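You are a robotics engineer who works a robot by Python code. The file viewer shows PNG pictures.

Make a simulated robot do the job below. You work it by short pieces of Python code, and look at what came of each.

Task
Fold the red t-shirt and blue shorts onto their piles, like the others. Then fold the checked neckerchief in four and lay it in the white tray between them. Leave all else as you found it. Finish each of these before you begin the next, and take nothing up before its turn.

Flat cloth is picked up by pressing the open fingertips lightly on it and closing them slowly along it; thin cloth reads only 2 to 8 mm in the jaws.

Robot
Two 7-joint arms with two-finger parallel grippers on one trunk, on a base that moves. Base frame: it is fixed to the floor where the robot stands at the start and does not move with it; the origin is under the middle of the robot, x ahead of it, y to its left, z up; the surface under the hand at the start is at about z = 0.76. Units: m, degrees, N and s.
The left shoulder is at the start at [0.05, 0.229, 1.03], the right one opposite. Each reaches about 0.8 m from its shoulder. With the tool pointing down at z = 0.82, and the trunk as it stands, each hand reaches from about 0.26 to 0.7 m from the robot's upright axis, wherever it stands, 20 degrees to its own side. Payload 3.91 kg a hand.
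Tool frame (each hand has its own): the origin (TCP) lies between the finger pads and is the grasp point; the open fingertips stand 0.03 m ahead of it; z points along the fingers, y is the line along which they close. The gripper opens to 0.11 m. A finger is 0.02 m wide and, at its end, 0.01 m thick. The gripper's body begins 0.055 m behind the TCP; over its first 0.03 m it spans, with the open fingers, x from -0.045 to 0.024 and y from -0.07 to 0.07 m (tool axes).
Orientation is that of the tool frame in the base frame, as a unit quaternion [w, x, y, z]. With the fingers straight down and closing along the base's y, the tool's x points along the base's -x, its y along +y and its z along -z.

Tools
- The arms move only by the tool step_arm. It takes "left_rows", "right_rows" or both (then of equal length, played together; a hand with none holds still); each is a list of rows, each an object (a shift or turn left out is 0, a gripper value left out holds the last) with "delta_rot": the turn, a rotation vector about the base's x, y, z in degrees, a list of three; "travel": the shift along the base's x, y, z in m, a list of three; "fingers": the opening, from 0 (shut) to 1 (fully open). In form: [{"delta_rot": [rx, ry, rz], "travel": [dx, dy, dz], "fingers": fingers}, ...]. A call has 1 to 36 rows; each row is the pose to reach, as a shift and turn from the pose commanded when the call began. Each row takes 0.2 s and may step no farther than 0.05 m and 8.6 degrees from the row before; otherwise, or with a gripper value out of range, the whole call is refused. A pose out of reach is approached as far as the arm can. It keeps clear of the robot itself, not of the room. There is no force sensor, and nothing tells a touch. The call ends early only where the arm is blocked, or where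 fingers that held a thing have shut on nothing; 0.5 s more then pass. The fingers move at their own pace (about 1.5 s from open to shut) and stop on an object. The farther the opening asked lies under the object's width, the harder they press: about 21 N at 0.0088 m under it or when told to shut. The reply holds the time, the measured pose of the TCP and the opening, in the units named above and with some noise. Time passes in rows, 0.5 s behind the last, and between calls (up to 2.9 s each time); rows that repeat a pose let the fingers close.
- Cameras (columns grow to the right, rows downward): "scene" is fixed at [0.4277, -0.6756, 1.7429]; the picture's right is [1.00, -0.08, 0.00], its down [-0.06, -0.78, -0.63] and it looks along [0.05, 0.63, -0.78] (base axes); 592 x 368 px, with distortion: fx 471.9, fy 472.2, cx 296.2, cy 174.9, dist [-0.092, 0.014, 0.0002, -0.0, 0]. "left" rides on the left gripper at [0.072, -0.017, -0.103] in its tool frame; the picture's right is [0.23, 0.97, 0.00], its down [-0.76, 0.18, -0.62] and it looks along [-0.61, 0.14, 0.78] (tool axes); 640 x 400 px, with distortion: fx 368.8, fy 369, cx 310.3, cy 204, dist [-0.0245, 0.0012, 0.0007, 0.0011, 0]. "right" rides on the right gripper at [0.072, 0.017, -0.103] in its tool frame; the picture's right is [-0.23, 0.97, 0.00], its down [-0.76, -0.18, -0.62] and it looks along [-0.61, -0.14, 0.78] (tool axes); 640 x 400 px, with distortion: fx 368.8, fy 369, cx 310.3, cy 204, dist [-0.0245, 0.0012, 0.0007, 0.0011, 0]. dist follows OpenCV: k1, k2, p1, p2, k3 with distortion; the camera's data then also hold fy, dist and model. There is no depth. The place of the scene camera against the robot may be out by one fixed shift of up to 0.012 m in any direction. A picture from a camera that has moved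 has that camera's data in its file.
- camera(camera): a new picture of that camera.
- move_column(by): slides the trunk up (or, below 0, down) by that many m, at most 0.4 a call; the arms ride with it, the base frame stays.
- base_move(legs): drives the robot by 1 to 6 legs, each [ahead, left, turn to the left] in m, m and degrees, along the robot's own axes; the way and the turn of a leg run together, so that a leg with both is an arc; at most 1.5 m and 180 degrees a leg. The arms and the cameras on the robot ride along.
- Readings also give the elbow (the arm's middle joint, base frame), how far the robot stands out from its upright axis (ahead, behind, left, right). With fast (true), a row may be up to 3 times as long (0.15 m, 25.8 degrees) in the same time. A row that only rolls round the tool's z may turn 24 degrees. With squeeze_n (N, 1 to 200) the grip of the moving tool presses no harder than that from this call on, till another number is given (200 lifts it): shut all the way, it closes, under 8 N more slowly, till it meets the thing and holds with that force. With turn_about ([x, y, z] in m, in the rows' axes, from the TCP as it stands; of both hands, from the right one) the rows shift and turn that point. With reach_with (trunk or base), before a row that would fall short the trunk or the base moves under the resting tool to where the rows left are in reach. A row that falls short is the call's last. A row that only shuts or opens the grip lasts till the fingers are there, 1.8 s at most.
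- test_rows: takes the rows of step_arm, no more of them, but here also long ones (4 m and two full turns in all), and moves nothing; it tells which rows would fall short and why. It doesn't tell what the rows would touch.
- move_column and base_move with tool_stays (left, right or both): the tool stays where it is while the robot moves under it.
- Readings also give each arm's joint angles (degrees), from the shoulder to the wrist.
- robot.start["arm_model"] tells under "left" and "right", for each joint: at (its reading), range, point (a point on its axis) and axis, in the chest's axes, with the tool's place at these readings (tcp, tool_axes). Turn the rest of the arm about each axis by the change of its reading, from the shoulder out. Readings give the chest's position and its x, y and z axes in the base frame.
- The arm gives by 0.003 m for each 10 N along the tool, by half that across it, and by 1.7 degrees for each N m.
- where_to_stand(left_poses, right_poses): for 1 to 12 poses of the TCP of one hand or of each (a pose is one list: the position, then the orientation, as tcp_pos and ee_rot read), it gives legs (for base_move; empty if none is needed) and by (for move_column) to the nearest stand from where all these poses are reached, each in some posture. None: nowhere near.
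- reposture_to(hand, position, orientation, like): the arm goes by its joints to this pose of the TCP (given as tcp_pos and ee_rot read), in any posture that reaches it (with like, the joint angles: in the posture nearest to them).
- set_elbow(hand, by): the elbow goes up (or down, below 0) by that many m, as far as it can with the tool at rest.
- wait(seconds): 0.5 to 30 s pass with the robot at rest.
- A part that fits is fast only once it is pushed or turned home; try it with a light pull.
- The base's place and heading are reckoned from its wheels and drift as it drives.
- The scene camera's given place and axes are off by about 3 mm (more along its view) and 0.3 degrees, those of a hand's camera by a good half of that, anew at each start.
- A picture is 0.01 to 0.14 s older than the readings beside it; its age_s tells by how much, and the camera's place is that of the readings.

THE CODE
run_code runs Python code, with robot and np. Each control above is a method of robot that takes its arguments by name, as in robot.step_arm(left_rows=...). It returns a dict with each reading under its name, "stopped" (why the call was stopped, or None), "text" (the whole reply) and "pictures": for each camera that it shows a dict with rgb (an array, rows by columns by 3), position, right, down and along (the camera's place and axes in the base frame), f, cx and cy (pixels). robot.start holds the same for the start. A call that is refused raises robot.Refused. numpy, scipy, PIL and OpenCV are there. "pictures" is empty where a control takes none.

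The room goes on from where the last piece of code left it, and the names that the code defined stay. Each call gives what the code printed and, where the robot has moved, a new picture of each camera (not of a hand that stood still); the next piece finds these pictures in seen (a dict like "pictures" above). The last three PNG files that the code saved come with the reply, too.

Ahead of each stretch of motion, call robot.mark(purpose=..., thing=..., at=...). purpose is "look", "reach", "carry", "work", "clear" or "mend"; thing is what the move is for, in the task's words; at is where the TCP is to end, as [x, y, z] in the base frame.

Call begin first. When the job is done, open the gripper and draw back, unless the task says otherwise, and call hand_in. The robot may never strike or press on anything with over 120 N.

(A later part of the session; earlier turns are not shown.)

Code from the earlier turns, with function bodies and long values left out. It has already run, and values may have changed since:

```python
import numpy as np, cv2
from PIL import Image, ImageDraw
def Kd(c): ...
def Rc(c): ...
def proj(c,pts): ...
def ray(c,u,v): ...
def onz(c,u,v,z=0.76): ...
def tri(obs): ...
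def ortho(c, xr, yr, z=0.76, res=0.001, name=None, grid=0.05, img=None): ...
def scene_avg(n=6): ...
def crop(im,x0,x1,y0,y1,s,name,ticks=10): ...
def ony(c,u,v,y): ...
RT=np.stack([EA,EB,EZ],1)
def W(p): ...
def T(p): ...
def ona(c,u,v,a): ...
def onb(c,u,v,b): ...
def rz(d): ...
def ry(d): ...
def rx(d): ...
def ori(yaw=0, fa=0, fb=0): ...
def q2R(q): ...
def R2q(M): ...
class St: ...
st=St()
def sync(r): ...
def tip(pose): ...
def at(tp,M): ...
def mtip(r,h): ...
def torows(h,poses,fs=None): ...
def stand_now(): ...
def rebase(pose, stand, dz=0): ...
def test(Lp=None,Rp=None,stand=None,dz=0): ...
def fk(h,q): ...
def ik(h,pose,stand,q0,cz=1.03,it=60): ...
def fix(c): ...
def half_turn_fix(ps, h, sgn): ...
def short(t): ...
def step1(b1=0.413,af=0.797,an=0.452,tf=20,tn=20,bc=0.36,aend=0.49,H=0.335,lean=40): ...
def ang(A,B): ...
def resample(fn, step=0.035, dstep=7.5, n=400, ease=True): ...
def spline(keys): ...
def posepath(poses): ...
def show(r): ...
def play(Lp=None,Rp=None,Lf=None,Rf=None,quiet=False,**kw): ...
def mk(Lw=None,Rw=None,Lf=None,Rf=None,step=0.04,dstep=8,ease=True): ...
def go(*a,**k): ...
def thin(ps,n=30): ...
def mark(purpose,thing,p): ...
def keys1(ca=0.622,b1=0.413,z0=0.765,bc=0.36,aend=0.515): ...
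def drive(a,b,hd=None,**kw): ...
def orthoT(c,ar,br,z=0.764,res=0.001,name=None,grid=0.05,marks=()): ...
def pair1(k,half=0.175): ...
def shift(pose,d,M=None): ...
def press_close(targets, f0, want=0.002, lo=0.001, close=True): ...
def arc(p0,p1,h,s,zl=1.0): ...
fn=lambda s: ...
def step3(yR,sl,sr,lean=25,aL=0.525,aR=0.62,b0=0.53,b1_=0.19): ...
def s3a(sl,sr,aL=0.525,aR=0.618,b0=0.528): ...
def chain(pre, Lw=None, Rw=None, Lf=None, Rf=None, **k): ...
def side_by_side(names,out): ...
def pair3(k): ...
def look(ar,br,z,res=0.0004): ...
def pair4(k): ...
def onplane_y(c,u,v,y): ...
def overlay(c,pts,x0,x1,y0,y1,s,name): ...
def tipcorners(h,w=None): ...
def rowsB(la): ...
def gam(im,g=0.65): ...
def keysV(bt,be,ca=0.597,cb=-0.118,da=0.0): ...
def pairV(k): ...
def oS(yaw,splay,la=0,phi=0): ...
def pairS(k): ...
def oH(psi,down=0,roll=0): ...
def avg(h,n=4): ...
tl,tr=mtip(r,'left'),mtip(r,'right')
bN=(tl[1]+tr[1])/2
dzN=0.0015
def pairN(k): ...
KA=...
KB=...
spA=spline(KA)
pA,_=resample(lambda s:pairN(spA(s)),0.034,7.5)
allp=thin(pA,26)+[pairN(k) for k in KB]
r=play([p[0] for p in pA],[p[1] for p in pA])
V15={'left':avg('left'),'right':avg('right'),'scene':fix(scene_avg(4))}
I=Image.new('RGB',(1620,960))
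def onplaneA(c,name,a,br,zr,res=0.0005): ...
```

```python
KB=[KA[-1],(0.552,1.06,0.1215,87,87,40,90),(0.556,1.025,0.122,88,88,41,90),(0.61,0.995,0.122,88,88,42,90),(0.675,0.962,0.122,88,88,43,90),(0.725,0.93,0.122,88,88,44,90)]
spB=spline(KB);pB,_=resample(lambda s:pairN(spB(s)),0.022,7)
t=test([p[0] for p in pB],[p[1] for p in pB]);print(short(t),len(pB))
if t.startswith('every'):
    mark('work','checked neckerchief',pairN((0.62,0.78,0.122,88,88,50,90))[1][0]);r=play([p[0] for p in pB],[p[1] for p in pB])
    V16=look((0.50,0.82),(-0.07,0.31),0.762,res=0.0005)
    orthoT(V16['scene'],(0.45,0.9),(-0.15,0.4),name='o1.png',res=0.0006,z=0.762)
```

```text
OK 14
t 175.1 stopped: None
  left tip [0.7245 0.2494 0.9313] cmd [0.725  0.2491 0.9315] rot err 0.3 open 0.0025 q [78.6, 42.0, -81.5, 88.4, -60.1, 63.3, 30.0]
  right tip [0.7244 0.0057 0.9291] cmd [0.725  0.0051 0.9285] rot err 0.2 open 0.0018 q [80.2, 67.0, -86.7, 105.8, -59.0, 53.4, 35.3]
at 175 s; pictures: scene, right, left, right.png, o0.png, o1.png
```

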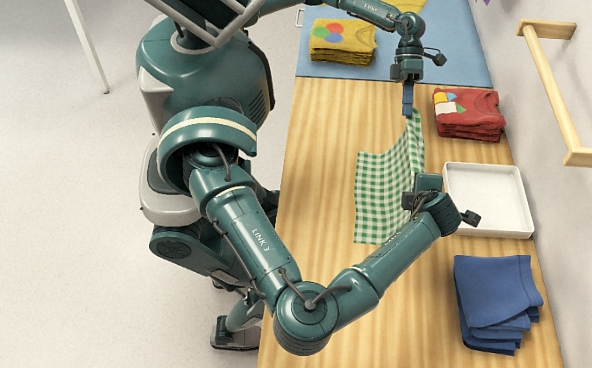

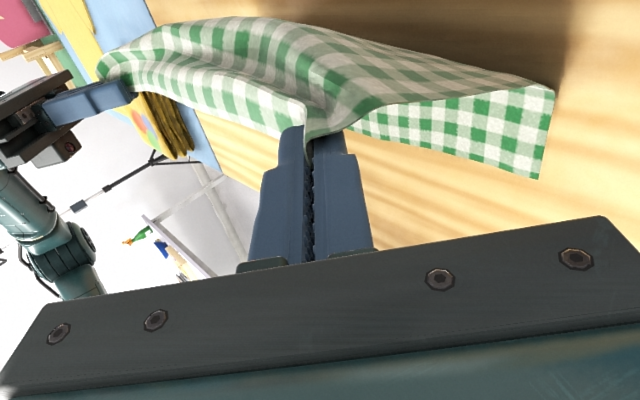

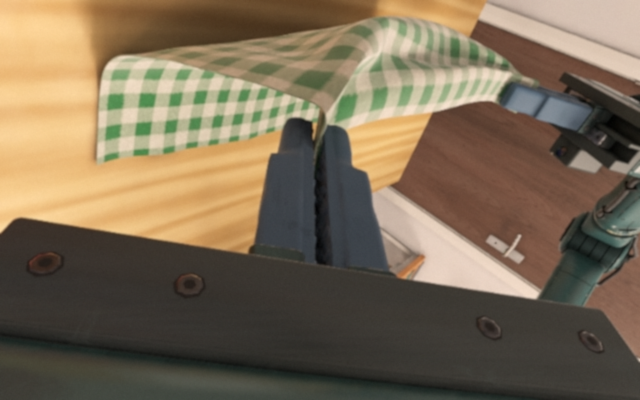

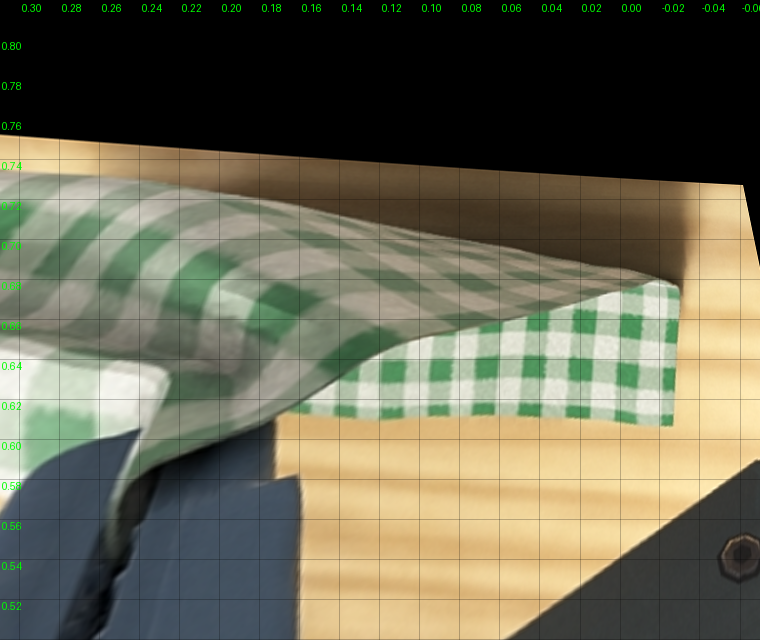

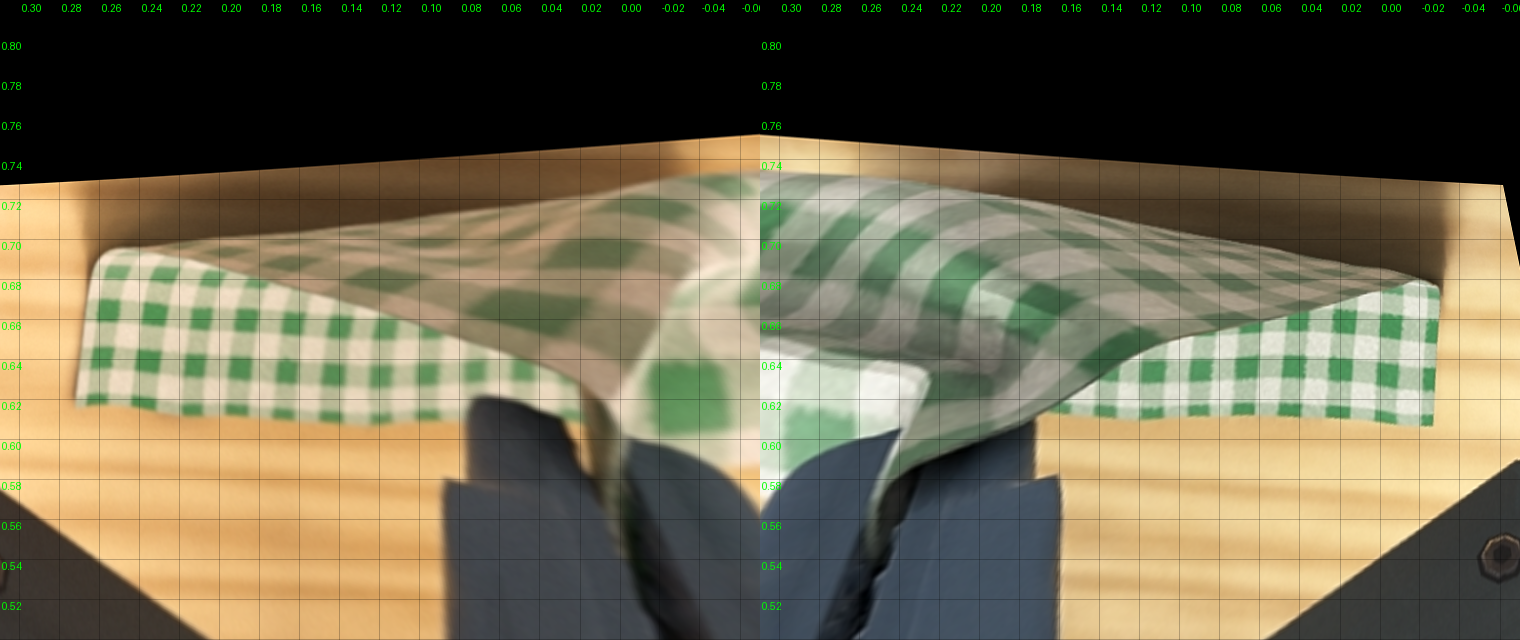

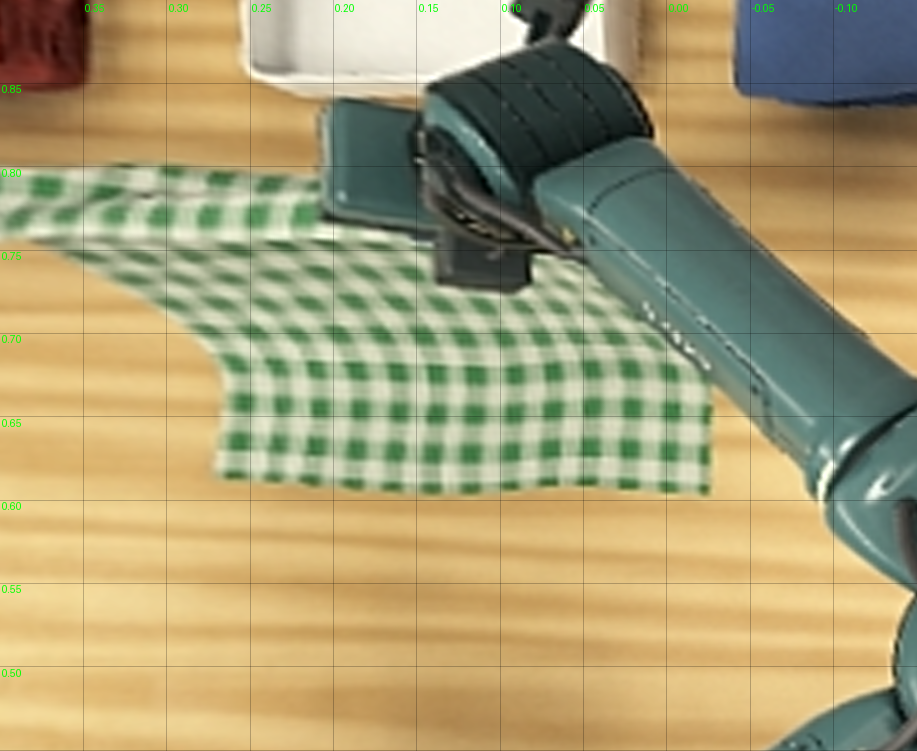

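```python
def pairN2(k):
    a,z,half,bc_,da,down=k
    return at([a+da,bc_+half,z+dzN],oH(-88,down,-90)),at([a-da,bc_-half,z-dzN],oH(88,down,90))
KC=[(0.725,0.93,0.122,bN,0,44),(0.737,0.897,0.123,0.126,0.001,44),(0.705,0.876,0.124,0.125,0.002,44),(0.668,0.850,0.125,0.124,0.003,44),(0.640,0.815,0.126,0.1235,0.004,44),(0.626,0.777,0.1265,0.1235,0.004,44)]
spC=spline(KC);pC,_=resample(lambda s:pairN2(spC(s)),0.018,7)
t=test([p[0] for p in pC],[p[1] for p in pC]);print(short(t),len(pC))
if t.startswith('every'):
    r=play([p[0] for p in pC],[p[1] for p in pC])
    S=fix(scene_avg(4));orthoT(S,(0.52,0.9),(-0.15,0.4),name='o1.png',res=0.0005,z=0.764)
```

```text
OK 13
t 178.5 stopped: None
  left tip [0.6293 0.2491 0.7778] cmd [0.63   0.25   0.7785] rot err 0.3 open 0.003 q [61.1, 50.2, -89.1, 101.1, -69.4, 44.5, 23.7]
  right tip [ 0.6215 -0.0014  0.7763] cmd [ 0.622  -0.003   0.7755] rot err 0.4 open 0.0018 q [62.2, 72.3, -98.9, 116.1, -68.4, 29.0, 25.7]
at 179 s; pictures: scene, right, left, o1.png
```

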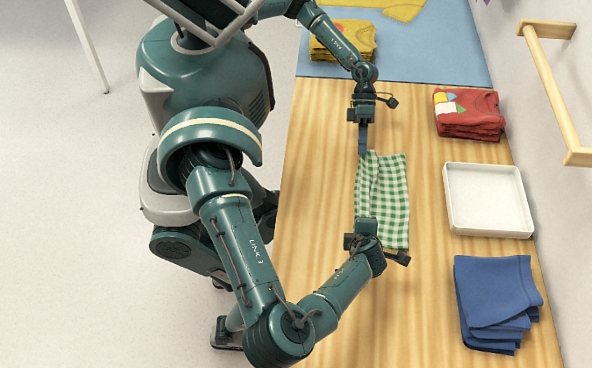

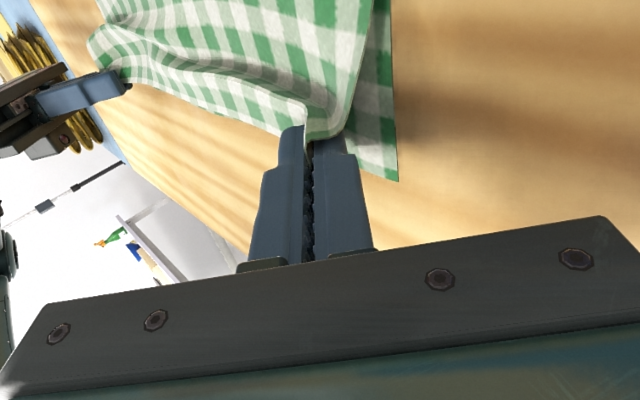

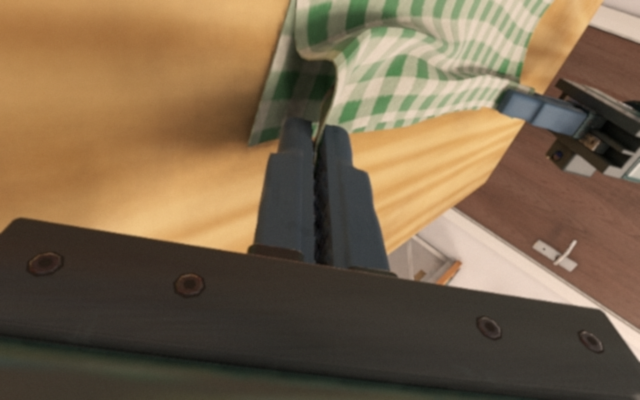

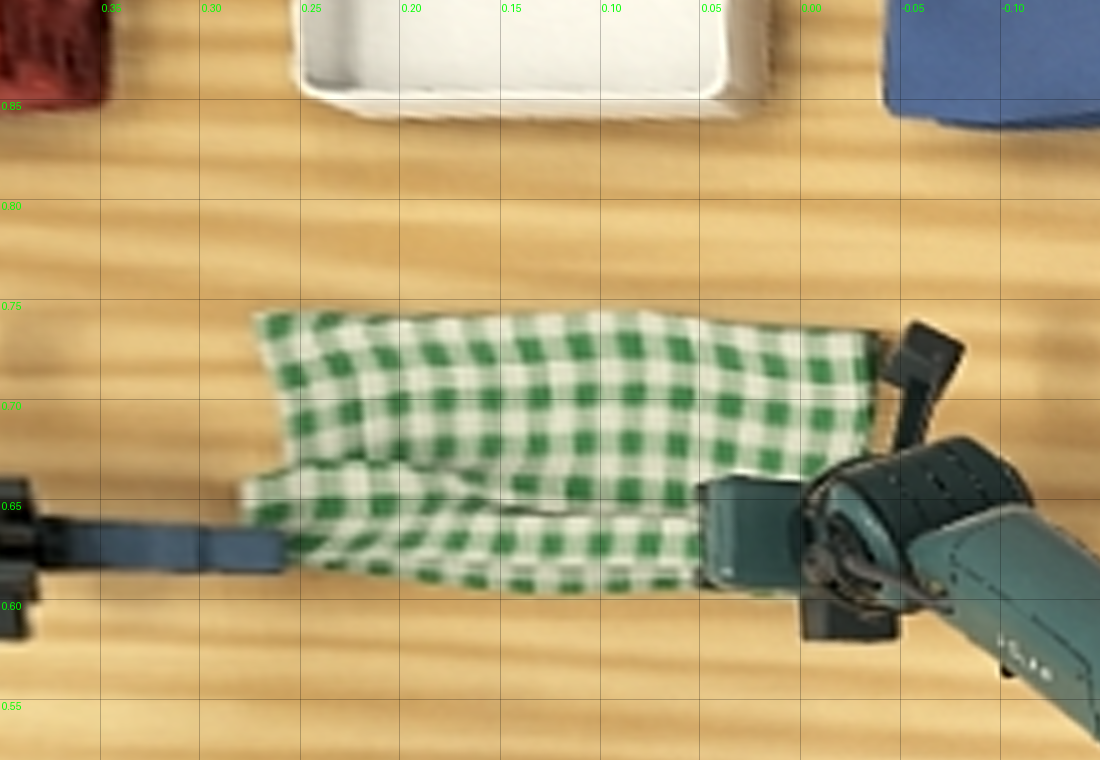

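```python
def pairN2(k):
    a,z,half,bc_,da,down,roll=k
    return at([a+da,bc_+half,z+dzN],oH(-88,down,-roll)),at([a-da,bc_-half,z-dzN],oH(88,down,roll))
bc=0.1235
KD=[(0.626,0.777,0.1265,bc,0.004,44,90),(0.626,0.83,0.124,bc,0.004,44,98),(0.657,0.888,0.1235,bc,0.004,42,112),(0.72,0.917,0.1235,bc,0.004,40,124),(0.778,0.90,0.1235,bc,0.004,40,130),(0.795,0.872,0.1235,bc,0.004,40,130)]
KE=[KD[-1],(0.755,0.893,0.1235,bc,0.004,40,130),(0.70,0.884,0.1235,bc,0.004,41,122),(0.655,0.853,0.124,bc,0.004,42,112),(0.630,0.812,0.1245,bc,0.004,44,102),(0.624,0.778,0.1245,bc,0.004,46,94)]
spD=spline(KD);pD,_=resample(lambda s:pairN2(spD(s)),0.022,7);spE=spline(KE);pE,_=resample(lambda s:pairN2(spE(s)),0.018,7)
t=test([p[0] for p in pD+pE],[p[1] for p in pD+pE]);print(short(t),len(pD),len(pE))
if t.startswith('every'):
    mark('mend','checked neckerchief',pE[-1][1][0]);r=play([p[0] for p in pD],[p[1] for p in pD])
    S=fix(scene_avg(4));orthoT(S,(0.52,0.9),(-0.15,0.4),name='o1.png',res=0.0005,z=0.762)
```

```text
OK 14 15
t 181.7 stopped: None
  left tip [0.7991 0.2469 0.8732] cmd [0.799  0.247  0.8735] rot err 0.2 open 0.0025 q [75.0, 27.9, -84.1, 59.5, -51.2, 65.6, 50.6]
  right tip [7.908e-01 4.000e-04 8.709e-01] cmd [0.791  0.     0.8705] rot err 0.3 open 0.0018 q [75.0, 57.2, -89.5, 84.4, -47.7, 52.9, 55.5]
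at 182 s; pictures: scene, right, left, o1.png
```

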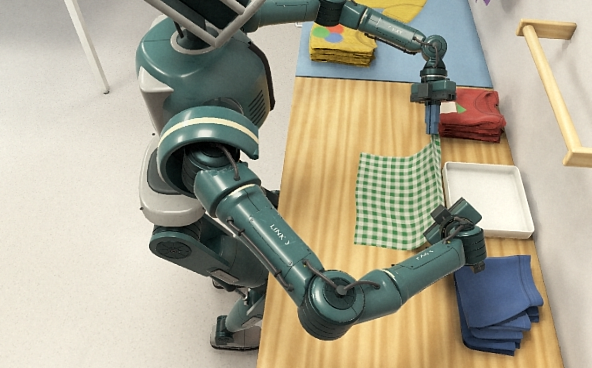

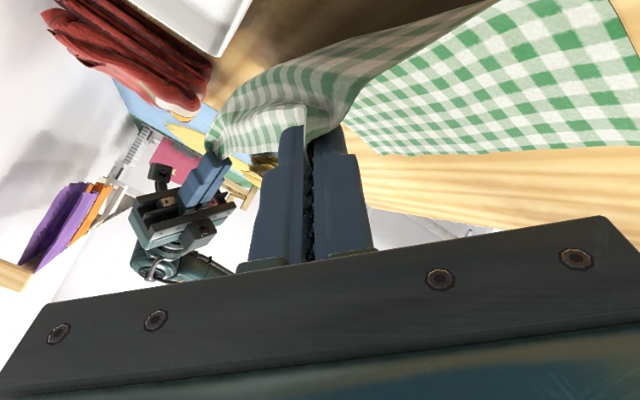

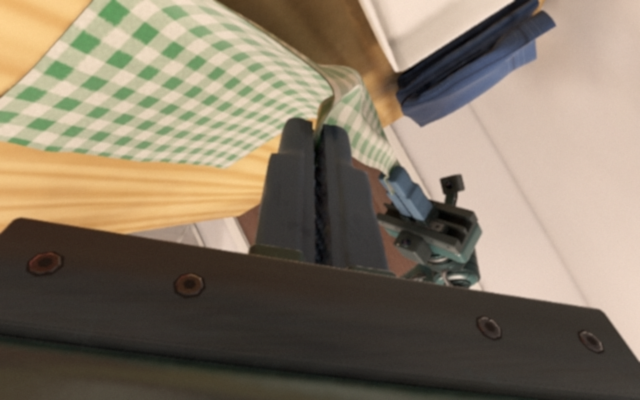

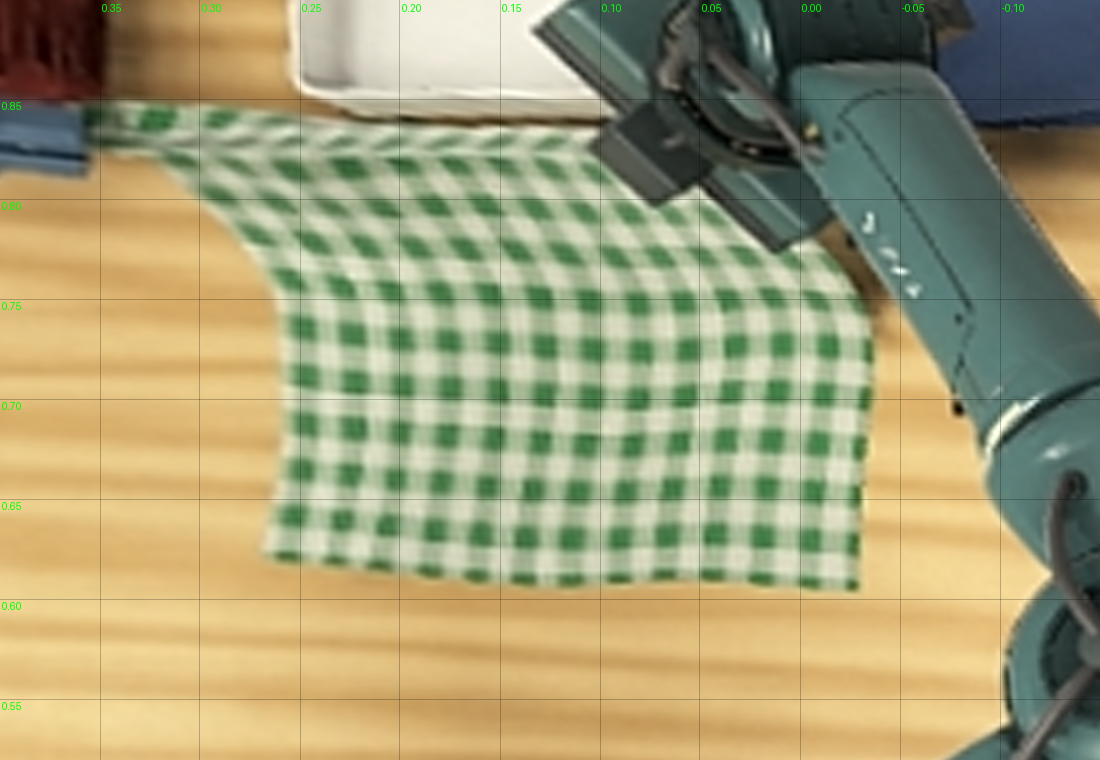

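```python
KE=[KD[-1],(0.762,0.897,0.1235,0.123,0.005,40,130),(0.705,0.889,0.1235,0.122,0.006,41,122),(0.658,0.857,0.124,0.121,0.007,42,112),(0.633,0.814,0.1245,0.121,0.008,44,102),(0.626,0.778,0.1245,0.121,0.008,46,94)]
spE=spline(KE);pE,_=resample(lambda s:pairN2(spE(s)),0.018,7)
t=test([p[0] for p in pE],[p[1] for p in pE]);print(short(t))
if t.startswith('every'):
    mark('work','checked neckerchief',pE[-1][1][0]);r=play([p[0] for p in pE],[p[1] for p in pE])
    S=fix(scene_avg(4));orthoT(S,(0.52,0.9),(-0.15,0.4),name='o1.png',res=0.0005,z=0.764)
```

```text
OK
t 185.4 stopped: None
  left tip [0.6335 0.2455 0.7788] cmd [0.634  0.2455 0.7795] rot err 0.4 open 0.0028 q [63.8, 48.9, -91.5, 101.0, -70.8, 44.3, 30.4]
  right tip [ 0.6175 -0.0029  0.7767] cmd [ 0.618  -0.0035  0.7765] rot err 0.3 open 0.0018 q [64.6, 72.6, -101.1, 117.7, -73.7, 29.1, 35.4]
at 185 s; pictures: scene, right, left, o1.png
```

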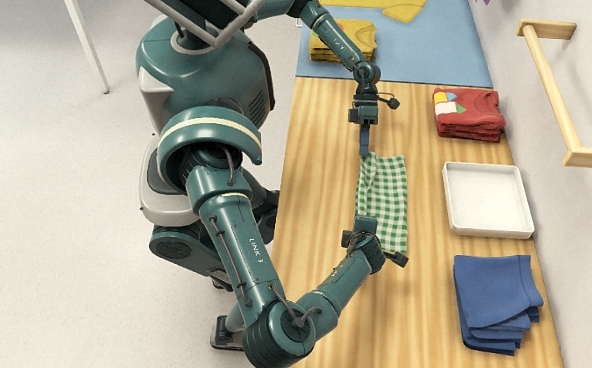

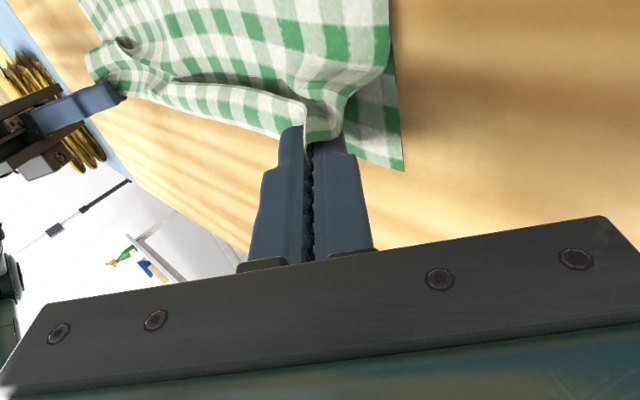

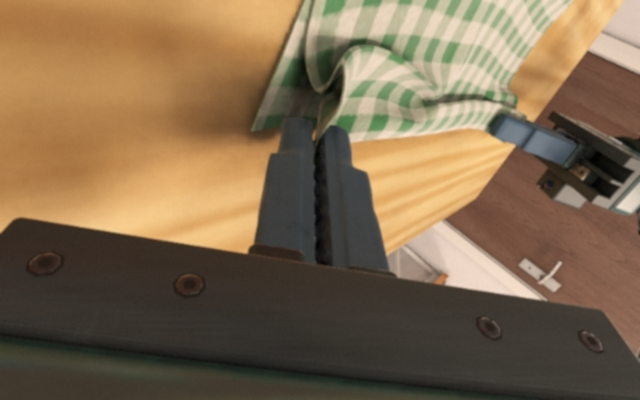

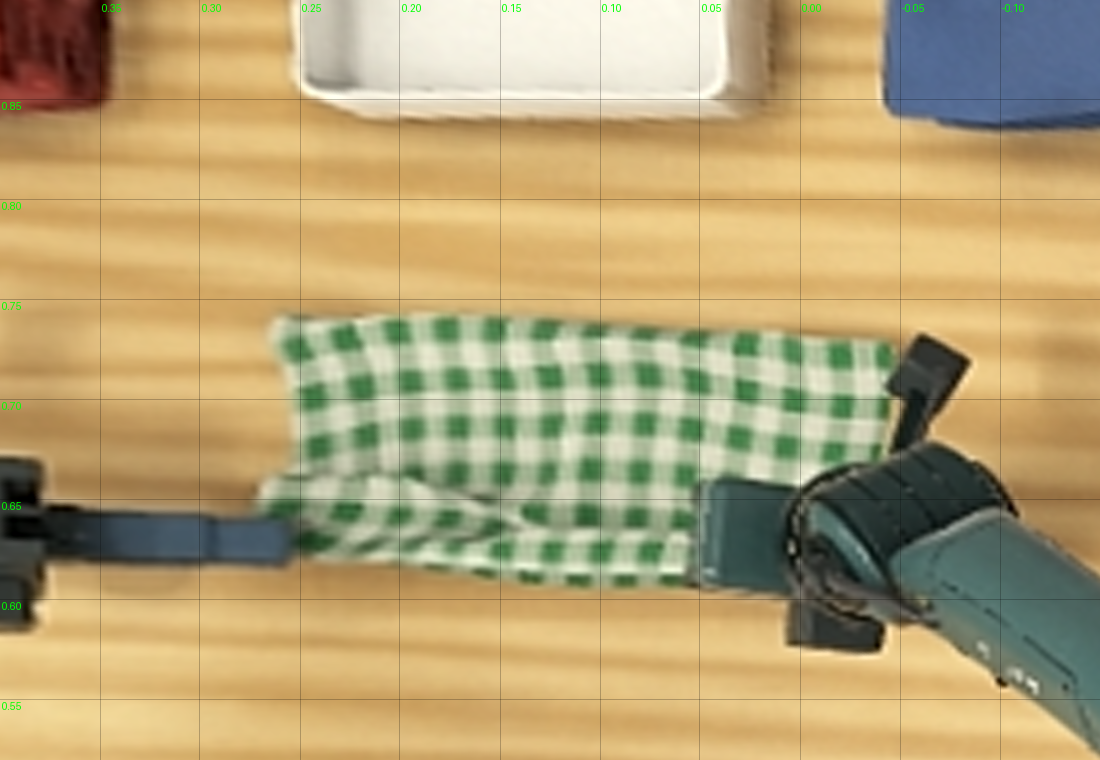

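```python
bc=0.1215;hf=0.1235
KD=[KE[-1],(0.63,0.84,hf,bc,0.007,44,100),(0.67,0.897,hf,bc,0.006,42,108),(0.735,0.913,hf,bc,0.006,42,114),(0.788,0.885,hf,bc,0.006,42,114),(0.797,0.852,hf,bc,0.006,42,110),(0.768,0.838,hf,bc,0.006,42,106),(0.72,0.825,hf,bc,0.006,43,102),(0.675,0.81,hf,bc,0.007,44,98),(0.645,0.795,0.124,bc,0.007,45,95)]
spD=spline(KD);pD,_=resample(lambda s:pairN2(spD(s)),0.021,7)
t=test([p[0] for p in pD],[p[1] for p in pD]);print(short(t),len(pD))
if t.startswith('every'):
    mark('mend','checked neckerchief',pE[-1][1][0]);r=play([p[0] for p in pD],[p[1] for p in pD])
    S=fix(scene_avg(4));orthoT(S,(0.52,0.9),(-0.15,0.4),name='o1.png',res=0.0005,z=0.764)
```

```text
OK 23
t 190.3 stopped: None
  left tip [0.6517 0.2457 0.7958] cmd [0.652  0.2455 0.7965] rot err 0.4 open 0.0025 q [64.8, 47.8, -89.1, 98.8, -68.9, 46.8, 31.1]
  right tip [ 0.6373 -0.0022  0.7944] cmd [ 0.638  -0.0025  0.7935] rot err 0.3 open 0.0018 q [65.1, 72.2, -97.4, 115.7, -69.1, 32.5, 34.0]
at 191 s; pictures: scene, right, left, o1.png
```

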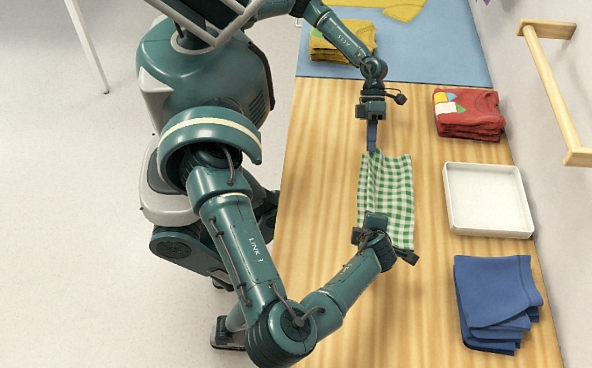

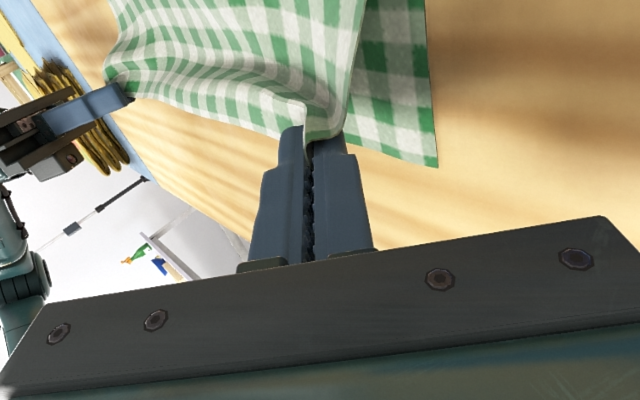

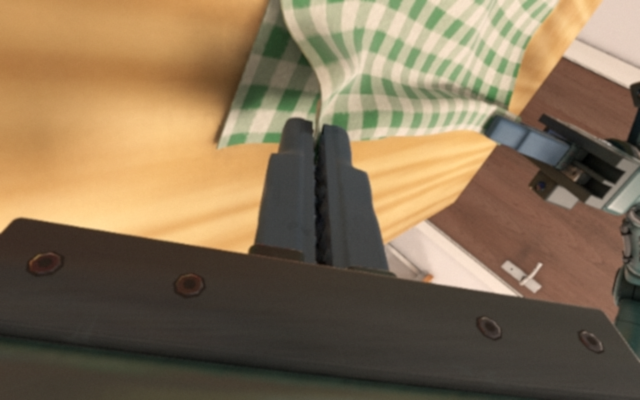

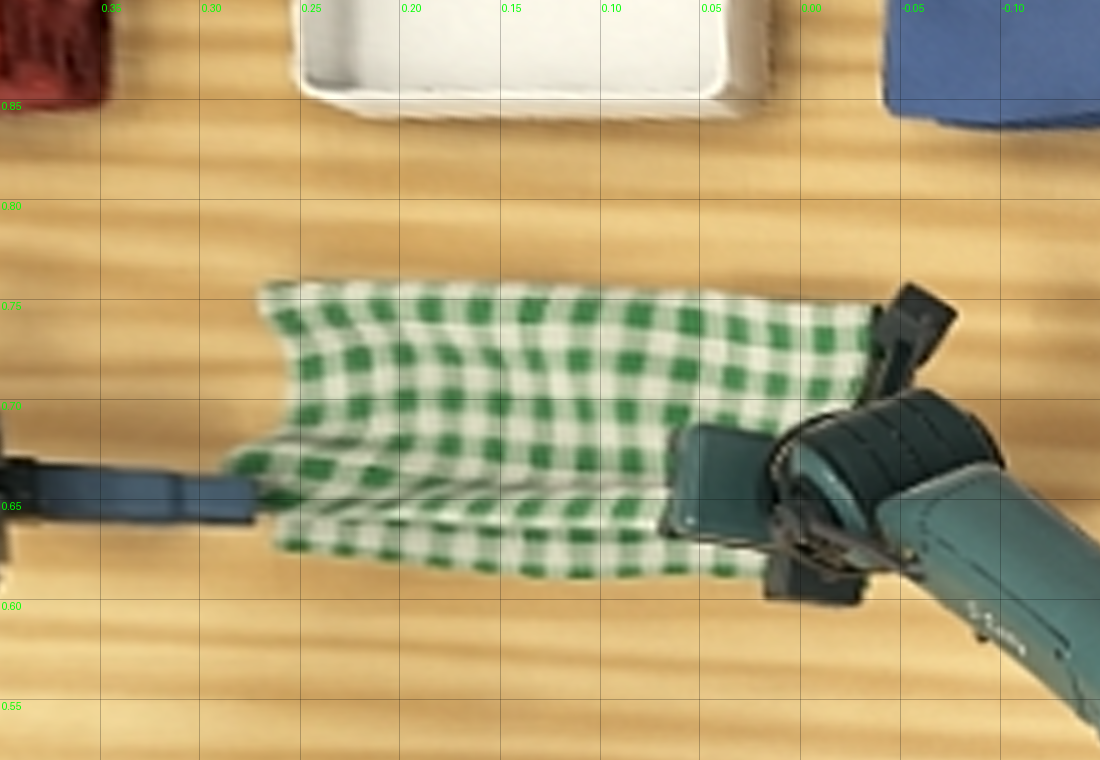

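```python
KF=[(0.634,0.787,0.124,bc,0.007,45,93),(0.625,0.780,0.124,bc,0.007,46,90),(0.622,0.778,0.124,bc,0.007,46,90)]
pF=[pairN2(k) for k in KF]
mark('work','checked neckerchief',pF[-1][1][0]);r=play([p[0] for p in pF],[p[1] for p in pF])
S=fix(scene_avg(4));orthoT(S,(0.52,0.9),(-0.15,0.4),name='o1.png',res=0.0005,z=0.764)
```

```text
t 191.5 stopped: None
  left tip [0.6283 0.2455 0.7788] cmd [0.629  0.2455 0.7795] rot err 0.3 open 0.0025 q [62.9, 49.6, -90.7, 102.5, -73.1, 44.3, 28.4]
  right tip [ 0.6147 -0.0016  0.7767] cmd [ 0.615  -0.0025  0.7765] rot err 0.2 open 0.0018 q [62.8, 72.8, -99.4, 118.4, -75.5, 29.2, 32.9]
at 192 s; pictures: scene, right, left, o1.png
```

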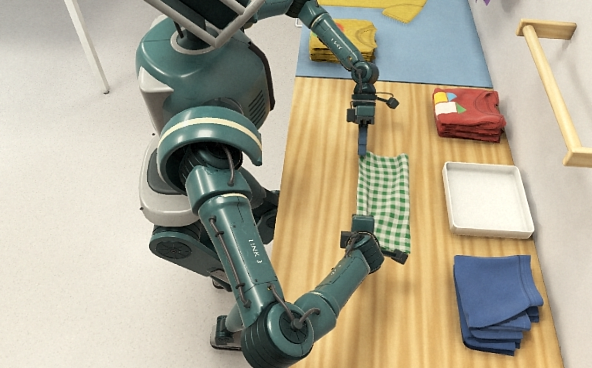

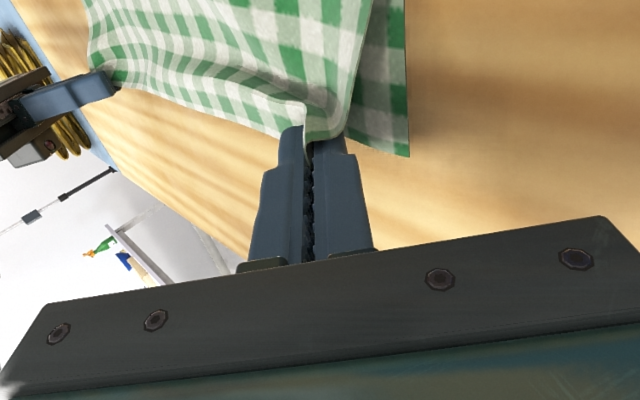

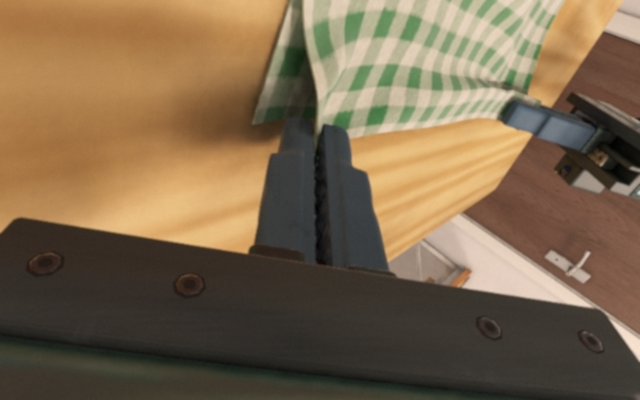

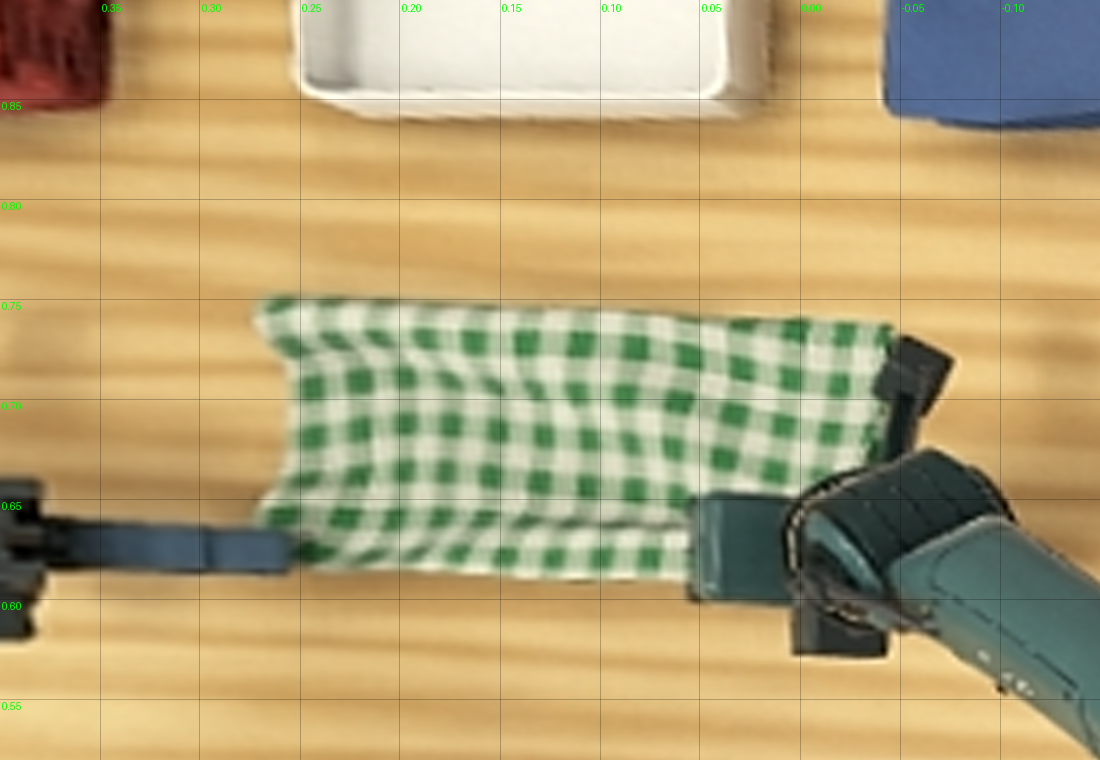

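```python
def pairQ(k,cw=True,h=0.048,yf=180,dz=0.0015):
    # k: centre a, b, turn, z, splay of near hand, splay of far hand, lean
    ca,cb,phi,z,sn,sf,la=k;s=1 if cw else -1
    Q=rz(-s*phi)@rx(s*la);e=rz(-s*phi)@np.array([h,0,0]);c=np.array([ca,cb,z]);u=np.array([0,0,dz*s])
    near=at(c-e+u,Q@ori(180,sn));far=at(c+e-u,Q@ori(yf,-sf))
    return (near,far) if cw else (far,near)
def keysQ(sn,sf,la,le): return [(0.678,0.112,0,0.83,sn,sf,0),(0.678,0.112,0,0.765,sn,sf,0),(0.68,0.112,10,0.90,sn,sf,3),(0.74,0.115,50,0.945,sn,sf,20),(0.84,0.122,90,0.95,sn,sf,38),(1.0,0.122,90,0.92,sn,sf,la),(0.97,0.122,90,0.88,sn,sf,la-3),(0.92,0.122,90,0.83,sn,sf,(la+le)/2),(0.885,0.122,90,0.785,sn,sf,le)]
midL=at([0.62,0.27,0.84],ori(180,10,-30));midR=at([0.66,-0.03,0.84],ori(-180,0,30))
for cw in (True,False):
  for sn,sf,la,le in ((16,10,50,30),(16,10,42,30),(12,14,56,35)):
    ps=[pairQ(k,cw) for k in keysQ(sn,sf,la,le)]
    print(cw,sn,sf,la,le,short(test([midL]+[p[0] for p in ps],[midR]+[p[1] for p in ps])))
```

```text
True 16 10 50 30 OK
True 16 10 42 30 OK
True 12 14 56 35 OK
False 16 10 50 30 OK
False 16 10 42 30 OK
False 12 14 56 35 OK
at 192 s; pictures: scene
```

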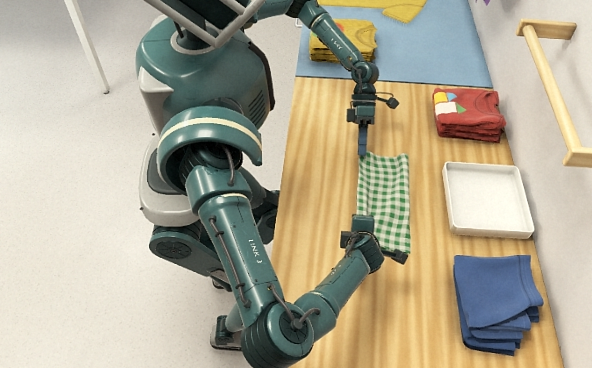

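```python
pl,pr=st.cmd['left'],st.cmd['right']
ds=np.array([[0,0,0.001],[0,0.005,0.004],[0,0.017,0.007],[0,0.034,0.013],[0,0.046,0.03]]);fs=[0.13,0.19,0.22,0.24,0.27];dn=[46,46,47,49,52]
pre=dict(Lp=[shift(pl,d,oH(-88,p,-90)) for d,p in zip(ds,dn)],Rp=[shift(pr,d*[1,-1,1],oH(88,p,90)) for d,p in zip(ds,dn)],Lf=fs,Rf=fs)
hov=pairQ((0.678,0.112,0,0.835,16,10,0))
m=chain(pre,[at([0.625,0.27,0.845],ori(180,6,-24)),at([0.628,0.18,0.85],ori(180,13,-9)),hov[0]],[at([0.65,-0.035,0.845],ori(180,-3,24)),at([0.71,0.04,0.85],ori(180,-8,9)),hov[1]],0.36,0.36)
t=test(m['Lp'],m['Rp']);print(short(t),len(m['Lp']))
if t.startswith('every'):
    mark('reach','checked neckerchief',m['Rp'][-1][0]);r=play(**m)
    V17=look((0.56,0.80),(-0.08,0.31),0.764,res=0.0005)
    orthoT(V17['scene'],(0.52,0.9),(-0.15,0.4),name='o1.png',res=0.0005,z=0.764)
```

```text
OK 13
t 194.6 stopped: None
  left tip [0.6298 0.1127 0.8361] cmd [0.63   0.112  0.8365] rot err 0.2 open 0.0405 q [86.7, 6.0, -101.5, 106.4, -112.9, 81.1, 95.8]
  right tip [0.7251 0.1121 0.8341] cmd [0.726  0.112  0.8335] rot err 0.2 open 0.0407 q [86.1, 20.9, -98.0, 79.7, -82.8, 84.3, 66.2]
at 195 s; pictures: scene, right, left, right.png, o0.png, o1.png
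```

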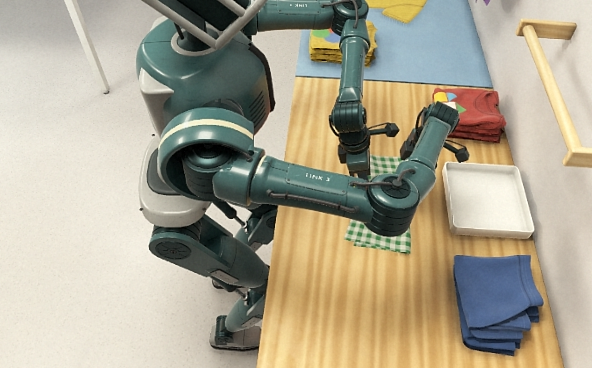

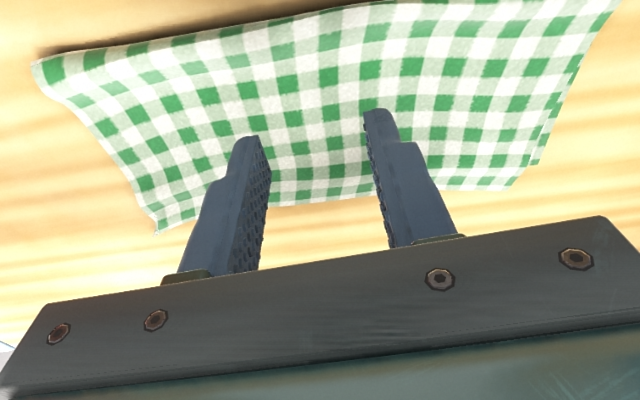

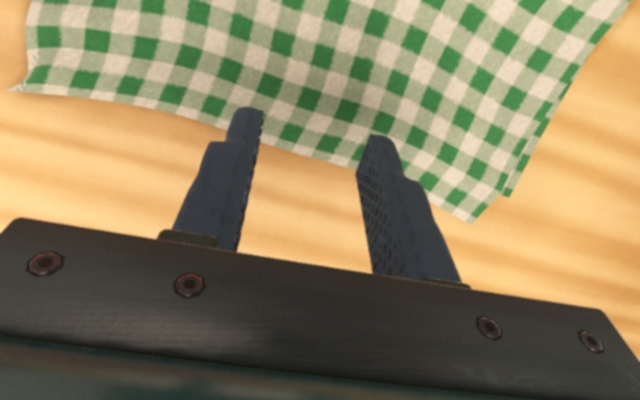

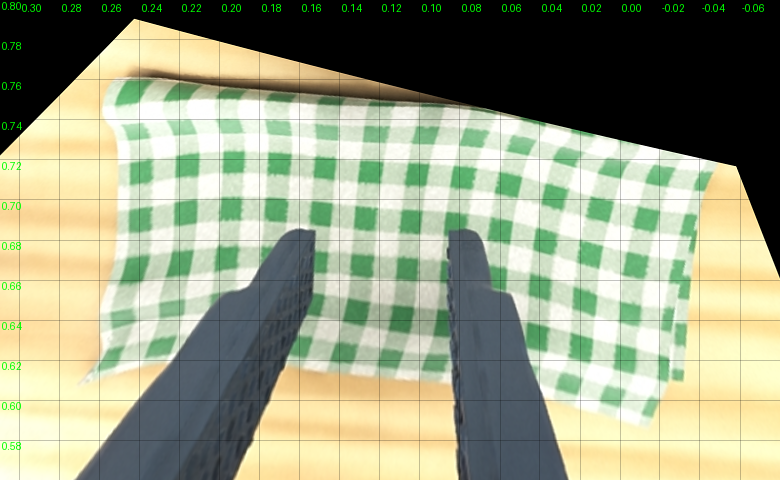

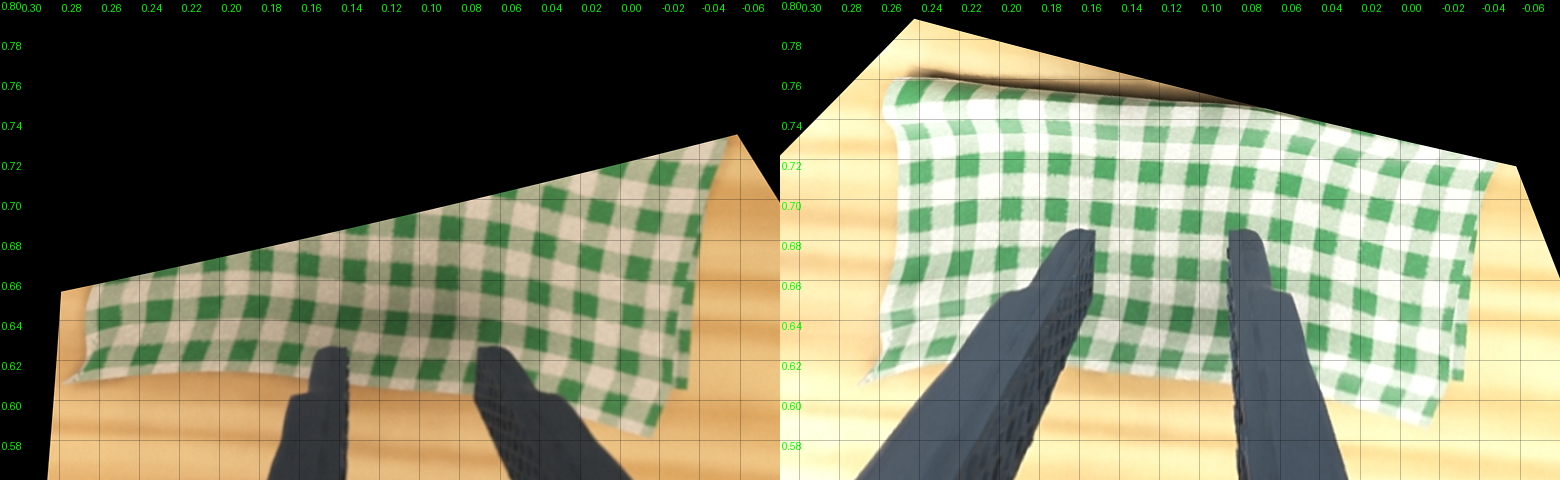

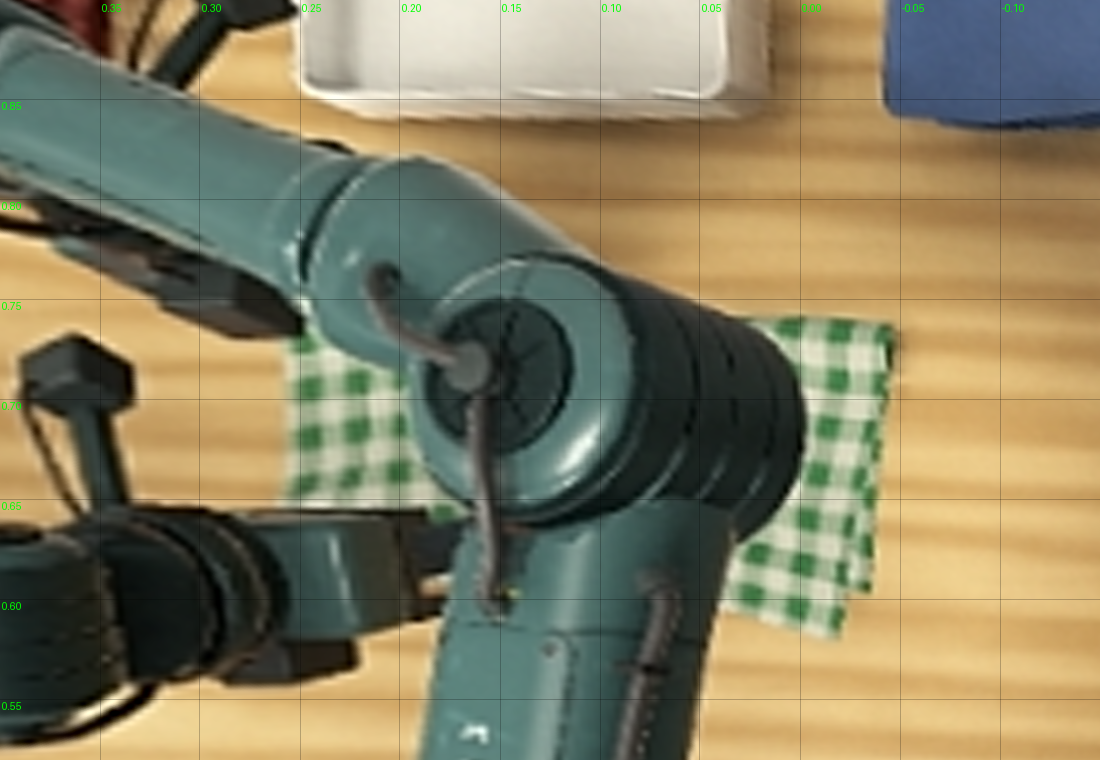

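```python
tg={'left':at([0.636,0.118,0.7635],rz(-6)@ori(180,18)),'right':at([0.723,0.107,0.760],rz(-6)@ori(180,-12))}
t=test([tg['left']],[tg['right']]);print(t)
if t.startswith('every'):
    mark('reach','checked neckerchief',tg['right'][0]);r=press_close(tg,0.37,want=0.003)
```

```text
every row is in reach
t 195.9 stopped: None
  left tip [0.6356 0.1188 0.7671] cmd [0.636  0.118  0.7635] rot err 0.4 open 0.0403 q [80.1, 7.1, -108.7, 103.6, -123.9, 72.9, 91.5]
  right tip [0.7226 0.1069 0.7622] cmd [0.723 0.107 0.76 ] rot err 0.3 open 0.0407 q [78.6, 19.8, -100.2, 73.9, -85.1, 78.2, 67.4]
t 202.6 stopped: None
  left tip [0.6358 0.1189 0.7671] cmd [0.636  0.118  0.7641] rot err 0.3 open 0.0021 q [80.1, 7.2, -108.5, 103.4, -123.5, 72.8, 91.0]
  right tip [0.7226 0.1074 0.7621] cmd [0.723  0.107  0.7592] rot err 0.4 open 0.0041 q [78.7, 19.9, -100.3, 74.4, -85.5, 78.0, 67.9]
at 203 s; pictures: scene, right, left
```

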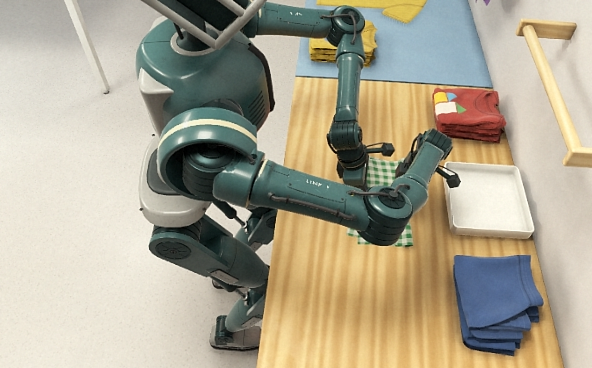

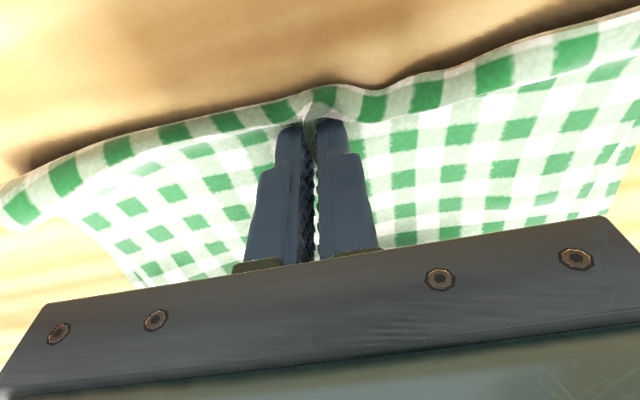

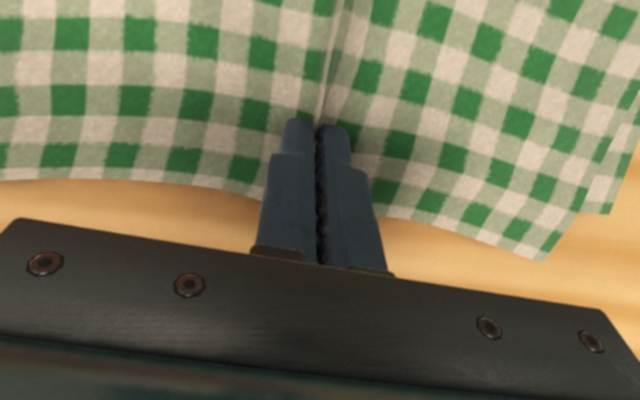

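```python
V18={'left':avg('left'),'right':avg('right')}
for nm,p0,p1 in (('top corner',(472,223),(543,261)),('bottom corner',(509,197),(608,214))):
    print(nm,T(onz(V17['left'],*p0,0.763)).round(3),T(onz(V18['left'],*p1,0.763)).round(3))
crop(V18['left']['rgb'],230,410,20,240,5,'/tmp/a.png');crop(V18['right']['rgb'],220,400,50,270,5,'/tmp/b.png');side_by_side(['/tmp/a.png','/tmp/b.png'],'c0.png')
orthoT(V17['left'],(0.56,0.72),(-0.06,0.29),z=0.764,name='/tmp/a.png',res=0.0003,grid=0.02);orthoT(V18['left'],(0.56,0.72),(-0.06,0.29),z=0.764,name='/tmp/b.png',res=0.0003,grid=0.02)
a_,b_=Image.open('/tmp/a.png'),Image.open('/tmp/b.png');I=Image.new('RGB',(a_.width,2*a_.height));I.paste(a_,(0,0));I.paste(b_,(0,a_.height));I.save('o0.png')
```

```text
top corner [ 0.582 -0.016  0.763] [ 0.586 -0.005  0.763]
bottom corner [ 0.605 -0.034  0.763] [ 0.614 -0.03   0.763]
at 203 s; pictures: a.png, b.png, o0.png
```

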